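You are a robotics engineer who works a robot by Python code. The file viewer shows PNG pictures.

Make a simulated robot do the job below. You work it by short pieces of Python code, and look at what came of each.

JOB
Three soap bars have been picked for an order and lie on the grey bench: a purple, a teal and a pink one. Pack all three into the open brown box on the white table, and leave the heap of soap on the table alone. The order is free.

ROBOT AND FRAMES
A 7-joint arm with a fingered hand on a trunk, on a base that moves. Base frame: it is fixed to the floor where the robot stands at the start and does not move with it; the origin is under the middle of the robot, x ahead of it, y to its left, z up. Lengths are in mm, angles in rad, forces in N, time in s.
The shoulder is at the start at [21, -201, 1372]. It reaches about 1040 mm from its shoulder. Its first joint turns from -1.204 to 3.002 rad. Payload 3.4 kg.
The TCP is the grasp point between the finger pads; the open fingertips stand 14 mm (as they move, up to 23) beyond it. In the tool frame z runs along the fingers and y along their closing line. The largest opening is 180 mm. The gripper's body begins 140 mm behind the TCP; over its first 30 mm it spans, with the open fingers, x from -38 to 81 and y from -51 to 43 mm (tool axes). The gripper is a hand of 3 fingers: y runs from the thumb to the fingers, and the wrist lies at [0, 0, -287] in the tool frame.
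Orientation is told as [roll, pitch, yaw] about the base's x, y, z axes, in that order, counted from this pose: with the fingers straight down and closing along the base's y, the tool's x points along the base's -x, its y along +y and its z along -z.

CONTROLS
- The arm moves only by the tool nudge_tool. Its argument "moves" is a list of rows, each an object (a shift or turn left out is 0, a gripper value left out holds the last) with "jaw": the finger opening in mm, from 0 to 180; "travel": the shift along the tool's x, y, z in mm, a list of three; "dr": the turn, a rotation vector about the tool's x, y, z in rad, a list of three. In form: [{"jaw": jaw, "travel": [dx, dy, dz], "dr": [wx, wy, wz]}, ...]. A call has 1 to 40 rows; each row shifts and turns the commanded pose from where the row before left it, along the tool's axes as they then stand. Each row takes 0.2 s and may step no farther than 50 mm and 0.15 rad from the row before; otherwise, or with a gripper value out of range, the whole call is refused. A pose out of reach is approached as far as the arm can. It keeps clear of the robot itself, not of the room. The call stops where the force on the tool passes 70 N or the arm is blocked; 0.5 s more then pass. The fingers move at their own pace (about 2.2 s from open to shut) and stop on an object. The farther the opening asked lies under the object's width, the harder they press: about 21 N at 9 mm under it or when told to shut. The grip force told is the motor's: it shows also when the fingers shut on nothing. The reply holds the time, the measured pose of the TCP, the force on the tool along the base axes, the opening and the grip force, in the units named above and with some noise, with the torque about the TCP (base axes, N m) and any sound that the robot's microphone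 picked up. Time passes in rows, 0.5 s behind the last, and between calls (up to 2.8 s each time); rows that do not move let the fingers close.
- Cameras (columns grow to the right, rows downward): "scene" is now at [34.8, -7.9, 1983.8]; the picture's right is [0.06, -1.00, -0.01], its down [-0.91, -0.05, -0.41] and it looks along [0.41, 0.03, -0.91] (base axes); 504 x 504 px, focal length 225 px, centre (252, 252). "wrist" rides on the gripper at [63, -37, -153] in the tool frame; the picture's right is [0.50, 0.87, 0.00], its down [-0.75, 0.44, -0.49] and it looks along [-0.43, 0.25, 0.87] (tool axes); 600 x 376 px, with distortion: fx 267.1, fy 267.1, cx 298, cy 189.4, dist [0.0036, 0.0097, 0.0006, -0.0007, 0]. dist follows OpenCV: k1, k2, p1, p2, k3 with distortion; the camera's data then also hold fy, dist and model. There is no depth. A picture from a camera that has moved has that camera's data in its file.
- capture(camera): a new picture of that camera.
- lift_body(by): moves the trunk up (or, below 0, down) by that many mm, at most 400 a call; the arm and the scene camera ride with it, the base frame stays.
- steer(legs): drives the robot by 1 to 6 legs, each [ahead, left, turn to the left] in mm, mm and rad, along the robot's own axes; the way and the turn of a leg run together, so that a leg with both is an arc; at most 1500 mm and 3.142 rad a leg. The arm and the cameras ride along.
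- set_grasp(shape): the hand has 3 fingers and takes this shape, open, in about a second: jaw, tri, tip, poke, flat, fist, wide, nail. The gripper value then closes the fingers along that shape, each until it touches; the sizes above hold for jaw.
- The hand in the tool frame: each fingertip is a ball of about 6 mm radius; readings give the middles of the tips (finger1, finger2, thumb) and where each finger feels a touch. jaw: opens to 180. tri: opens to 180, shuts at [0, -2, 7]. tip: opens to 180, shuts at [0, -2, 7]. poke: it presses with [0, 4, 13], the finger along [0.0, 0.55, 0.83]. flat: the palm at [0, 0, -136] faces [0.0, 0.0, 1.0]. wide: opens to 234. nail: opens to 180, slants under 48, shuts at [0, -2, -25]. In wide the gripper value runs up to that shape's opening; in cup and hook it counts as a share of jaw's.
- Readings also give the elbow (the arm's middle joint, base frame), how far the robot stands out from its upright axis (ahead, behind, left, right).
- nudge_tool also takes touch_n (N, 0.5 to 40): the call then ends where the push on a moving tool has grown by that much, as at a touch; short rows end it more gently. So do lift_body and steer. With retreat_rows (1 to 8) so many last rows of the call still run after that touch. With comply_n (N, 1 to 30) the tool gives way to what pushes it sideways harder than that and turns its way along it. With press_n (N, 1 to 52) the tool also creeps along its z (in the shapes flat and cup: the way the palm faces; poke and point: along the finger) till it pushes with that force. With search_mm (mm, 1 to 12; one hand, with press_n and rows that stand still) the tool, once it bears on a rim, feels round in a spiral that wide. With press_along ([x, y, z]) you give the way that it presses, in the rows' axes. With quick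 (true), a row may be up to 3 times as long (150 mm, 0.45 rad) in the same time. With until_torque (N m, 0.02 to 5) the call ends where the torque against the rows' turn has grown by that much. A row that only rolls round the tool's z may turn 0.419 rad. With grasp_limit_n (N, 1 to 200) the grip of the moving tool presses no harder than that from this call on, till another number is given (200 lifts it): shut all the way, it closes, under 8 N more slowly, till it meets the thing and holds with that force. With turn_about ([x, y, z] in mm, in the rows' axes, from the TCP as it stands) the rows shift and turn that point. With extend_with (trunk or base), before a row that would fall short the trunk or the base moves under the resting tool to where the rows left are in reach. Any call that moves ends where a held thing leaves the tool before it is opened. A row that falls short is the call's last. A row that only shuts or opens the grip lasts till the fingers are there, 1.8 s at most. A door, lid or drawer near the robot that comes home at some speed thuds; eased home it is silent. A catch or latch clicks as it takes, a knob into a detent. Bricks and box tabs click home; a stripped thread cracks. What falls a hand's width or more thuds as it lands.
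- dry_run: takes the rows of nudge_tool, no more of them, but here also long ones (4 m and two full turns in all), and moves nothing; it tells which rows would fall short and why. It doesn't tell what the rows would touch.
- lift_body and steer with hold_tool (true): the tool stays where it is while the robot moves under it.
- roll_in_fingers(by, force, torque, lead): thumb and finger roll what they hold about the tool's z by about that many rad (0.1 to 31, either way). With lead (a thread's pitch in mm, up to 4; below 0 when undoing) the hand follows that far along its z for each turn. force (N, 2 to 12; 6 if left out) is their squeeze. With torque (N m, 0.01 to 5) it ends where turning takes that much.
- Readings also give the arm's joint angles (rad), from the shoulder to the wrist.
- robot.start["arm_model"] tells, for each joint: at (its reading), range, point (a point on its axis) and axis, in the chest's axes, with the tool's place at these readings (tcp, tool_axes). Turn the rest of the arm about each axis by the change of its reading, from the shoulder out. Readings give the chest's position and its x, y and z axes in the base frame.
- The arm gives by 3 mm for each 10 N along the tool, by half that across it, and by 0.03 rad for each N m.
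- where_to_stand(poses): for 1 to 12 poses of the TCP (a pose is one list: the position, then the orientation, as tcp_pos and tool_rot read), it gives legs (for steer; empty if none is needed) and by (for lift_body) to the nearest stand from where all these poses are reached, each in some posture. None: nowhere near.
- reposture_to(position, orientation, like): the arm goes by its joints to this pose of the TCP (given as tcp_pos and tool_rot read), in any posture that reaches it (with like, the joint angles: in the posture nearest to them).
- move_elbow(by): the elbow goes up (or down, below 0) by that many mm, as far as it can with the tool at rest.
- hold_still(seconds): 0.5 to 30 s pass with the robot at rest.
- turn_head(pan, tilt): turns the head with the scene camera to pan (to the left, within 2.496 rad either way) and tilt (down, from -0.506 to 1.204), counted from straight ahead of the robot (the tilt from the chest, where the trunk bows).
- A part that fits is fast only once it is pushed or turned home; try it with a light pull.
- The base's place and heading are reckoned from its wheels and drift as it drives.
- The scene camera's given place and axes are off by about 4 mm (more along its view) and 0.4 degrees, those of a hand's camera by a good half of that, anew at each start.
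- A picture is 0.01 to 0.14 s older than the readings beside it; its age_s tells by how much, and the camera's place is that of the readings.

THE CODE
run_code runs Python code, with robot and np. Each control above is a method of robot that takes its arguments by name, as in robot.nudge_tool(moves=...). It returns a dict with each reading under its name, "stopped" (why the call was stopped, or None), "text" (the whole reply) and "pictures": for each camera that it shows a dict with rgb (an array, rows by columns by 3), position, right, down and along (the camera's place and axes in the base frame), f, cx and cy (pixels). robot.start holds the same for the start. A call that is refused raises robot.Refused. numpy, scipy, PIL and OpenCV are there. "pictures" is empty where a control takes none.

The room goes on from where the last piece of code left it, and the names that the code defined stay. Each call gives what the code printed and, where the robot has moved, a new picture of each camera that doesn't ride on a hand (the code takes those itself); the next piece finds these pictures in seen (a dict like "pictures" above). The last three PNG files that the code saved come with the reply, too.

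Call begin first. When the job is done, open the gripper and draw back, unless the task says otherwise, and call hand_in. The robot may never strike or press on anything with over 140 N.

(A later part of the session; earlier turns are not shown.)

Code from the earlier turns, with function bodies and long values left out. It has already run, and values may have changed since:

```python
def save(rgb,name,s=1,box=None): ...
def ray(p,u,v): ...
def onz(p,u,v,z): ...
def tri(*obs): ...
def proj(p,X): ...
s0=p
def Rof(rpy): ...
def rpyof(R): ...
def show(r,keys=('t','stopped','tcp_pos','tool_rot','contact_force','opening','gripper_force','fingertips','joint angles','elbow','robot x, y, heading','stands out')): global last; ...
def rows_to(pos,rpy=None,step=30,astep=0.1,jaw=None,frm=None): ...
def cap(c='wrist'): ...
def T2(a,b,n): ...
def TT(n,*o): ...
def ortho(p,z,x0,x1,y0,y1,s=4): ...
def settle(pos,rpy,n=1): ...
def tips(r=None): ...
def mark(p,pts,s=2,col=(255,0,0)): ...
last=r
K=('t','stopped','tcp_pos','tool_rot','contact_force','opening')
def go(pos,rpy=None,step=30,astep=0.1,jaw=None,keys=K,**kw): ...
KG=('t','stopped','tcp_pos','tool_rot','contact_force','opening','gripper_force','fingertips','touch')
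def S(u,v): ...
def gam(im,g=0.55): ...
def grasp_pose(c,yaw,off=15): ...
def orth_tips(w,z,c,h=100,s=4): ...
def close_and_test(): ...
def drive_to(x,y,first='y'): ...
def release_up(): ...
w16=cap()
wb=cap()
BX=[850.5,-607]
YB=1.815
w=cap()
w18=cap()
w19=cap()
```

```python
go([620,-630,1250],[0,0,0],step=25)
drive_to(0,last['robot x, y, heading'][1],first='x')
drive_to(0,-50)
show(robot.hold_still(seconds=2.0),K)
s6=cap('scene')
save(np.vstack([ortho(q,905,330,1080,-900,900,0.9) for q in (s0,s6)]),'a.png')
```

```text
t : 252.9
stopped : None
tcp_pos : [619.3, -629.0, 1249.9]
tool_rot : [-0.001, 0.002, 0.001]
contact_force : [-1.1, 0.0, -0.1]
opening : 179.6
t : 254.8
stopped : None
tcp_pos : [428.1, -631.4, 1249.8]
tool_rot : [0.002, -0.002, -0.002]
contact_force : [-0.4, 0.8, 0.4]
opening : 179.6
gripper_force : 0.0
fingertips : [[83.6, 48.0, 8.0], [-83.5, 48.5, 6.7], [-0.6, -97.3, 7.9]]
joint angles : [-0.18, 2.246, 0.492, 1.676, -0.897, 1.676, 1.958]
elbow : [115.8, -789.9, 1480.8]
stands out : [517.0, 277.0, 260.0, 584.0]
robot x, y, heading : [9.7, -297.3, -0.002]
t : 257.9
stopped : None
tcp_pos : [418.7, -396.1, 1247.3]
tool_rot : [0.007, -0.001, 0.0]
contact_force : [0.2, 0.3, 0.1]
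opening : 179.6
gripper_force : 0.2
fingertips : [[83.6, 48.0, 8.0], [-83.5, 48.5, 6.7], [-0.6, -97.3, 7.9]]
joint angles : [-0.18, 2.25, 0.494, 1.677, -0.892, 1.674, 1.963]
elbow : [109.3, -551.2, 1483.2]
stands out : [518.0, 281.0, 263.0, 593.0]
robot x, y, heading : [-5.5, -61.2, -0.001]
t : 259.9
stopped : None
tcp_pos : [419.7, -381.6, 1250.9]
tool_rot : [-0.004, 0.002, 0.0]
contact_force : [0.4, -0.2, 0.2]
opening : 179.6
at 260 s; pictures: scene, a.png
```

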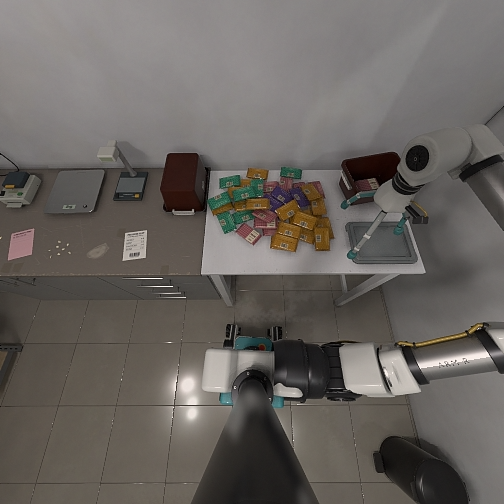

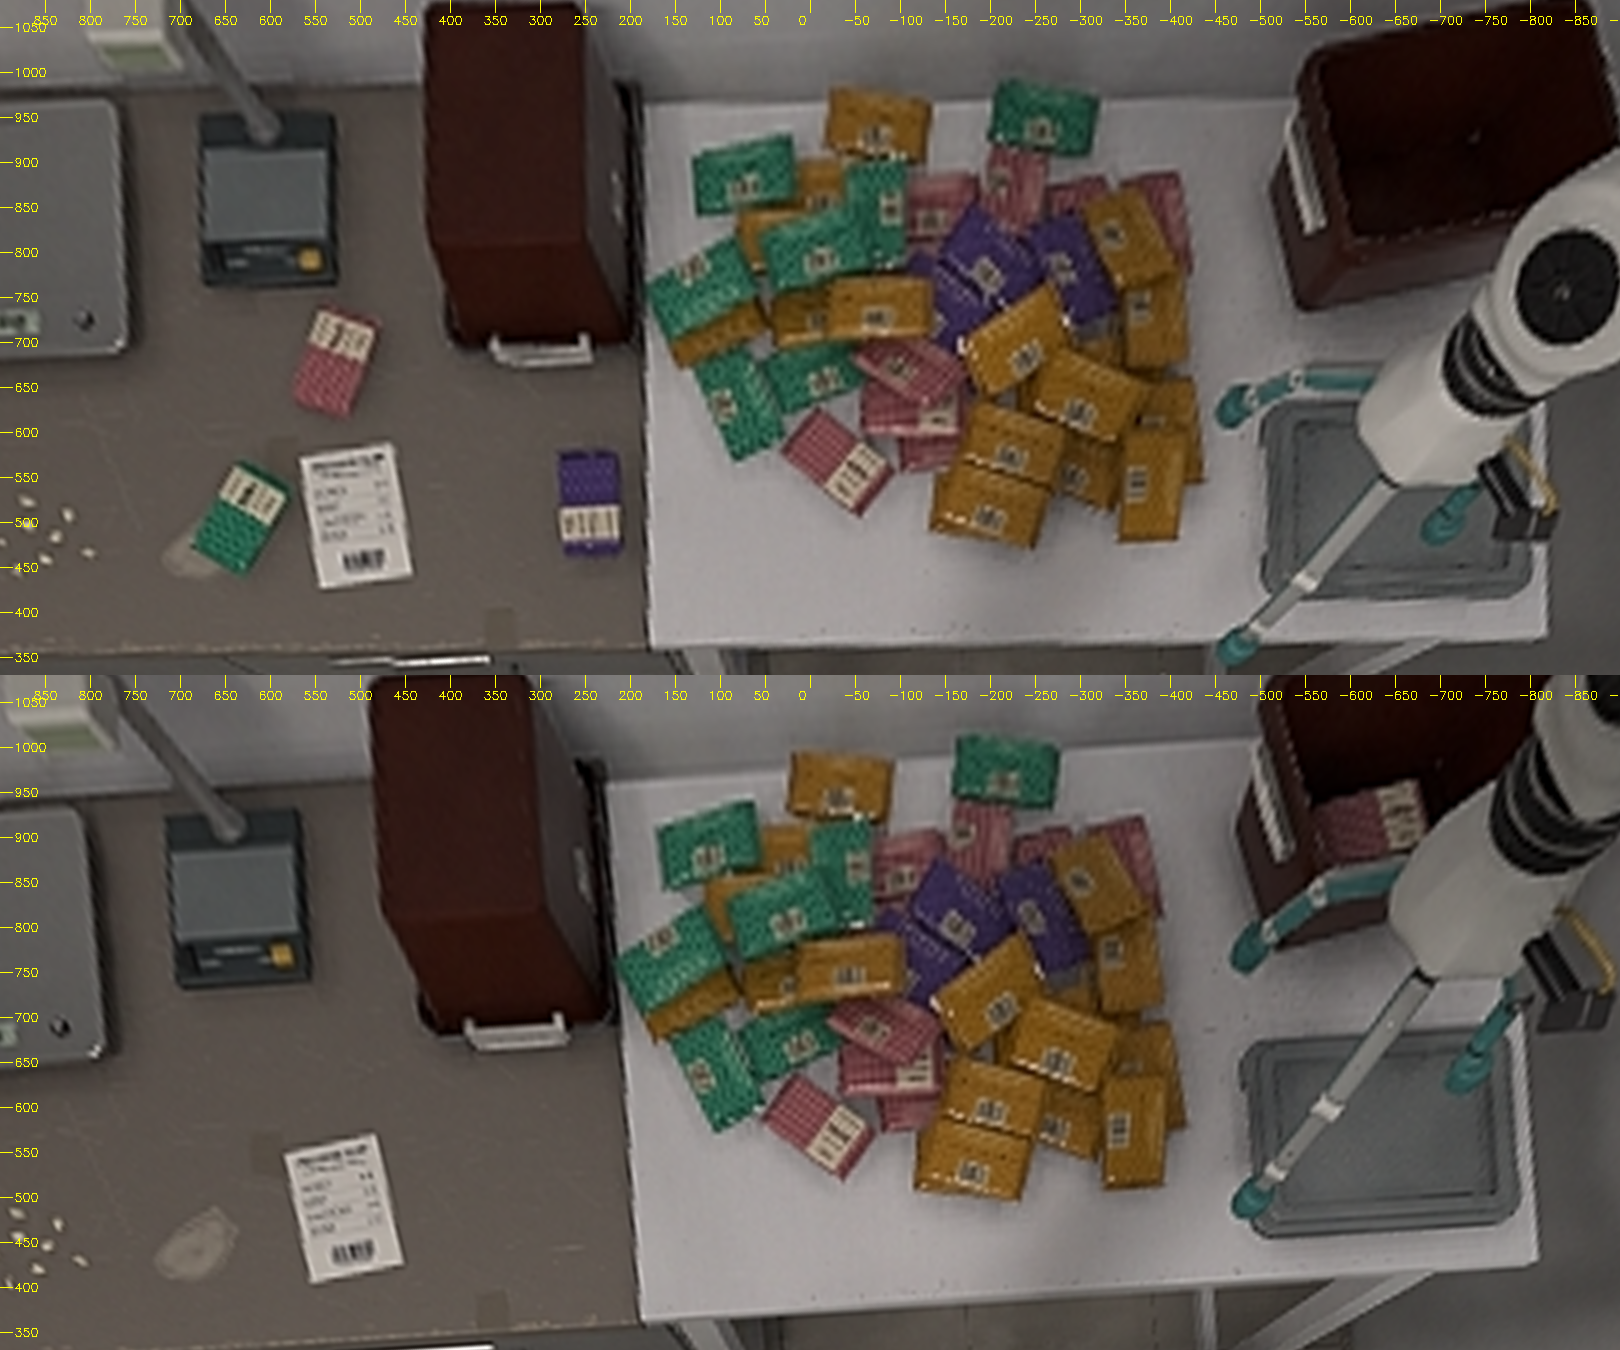

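Request:
hand_in()

```text
Handed in.
```

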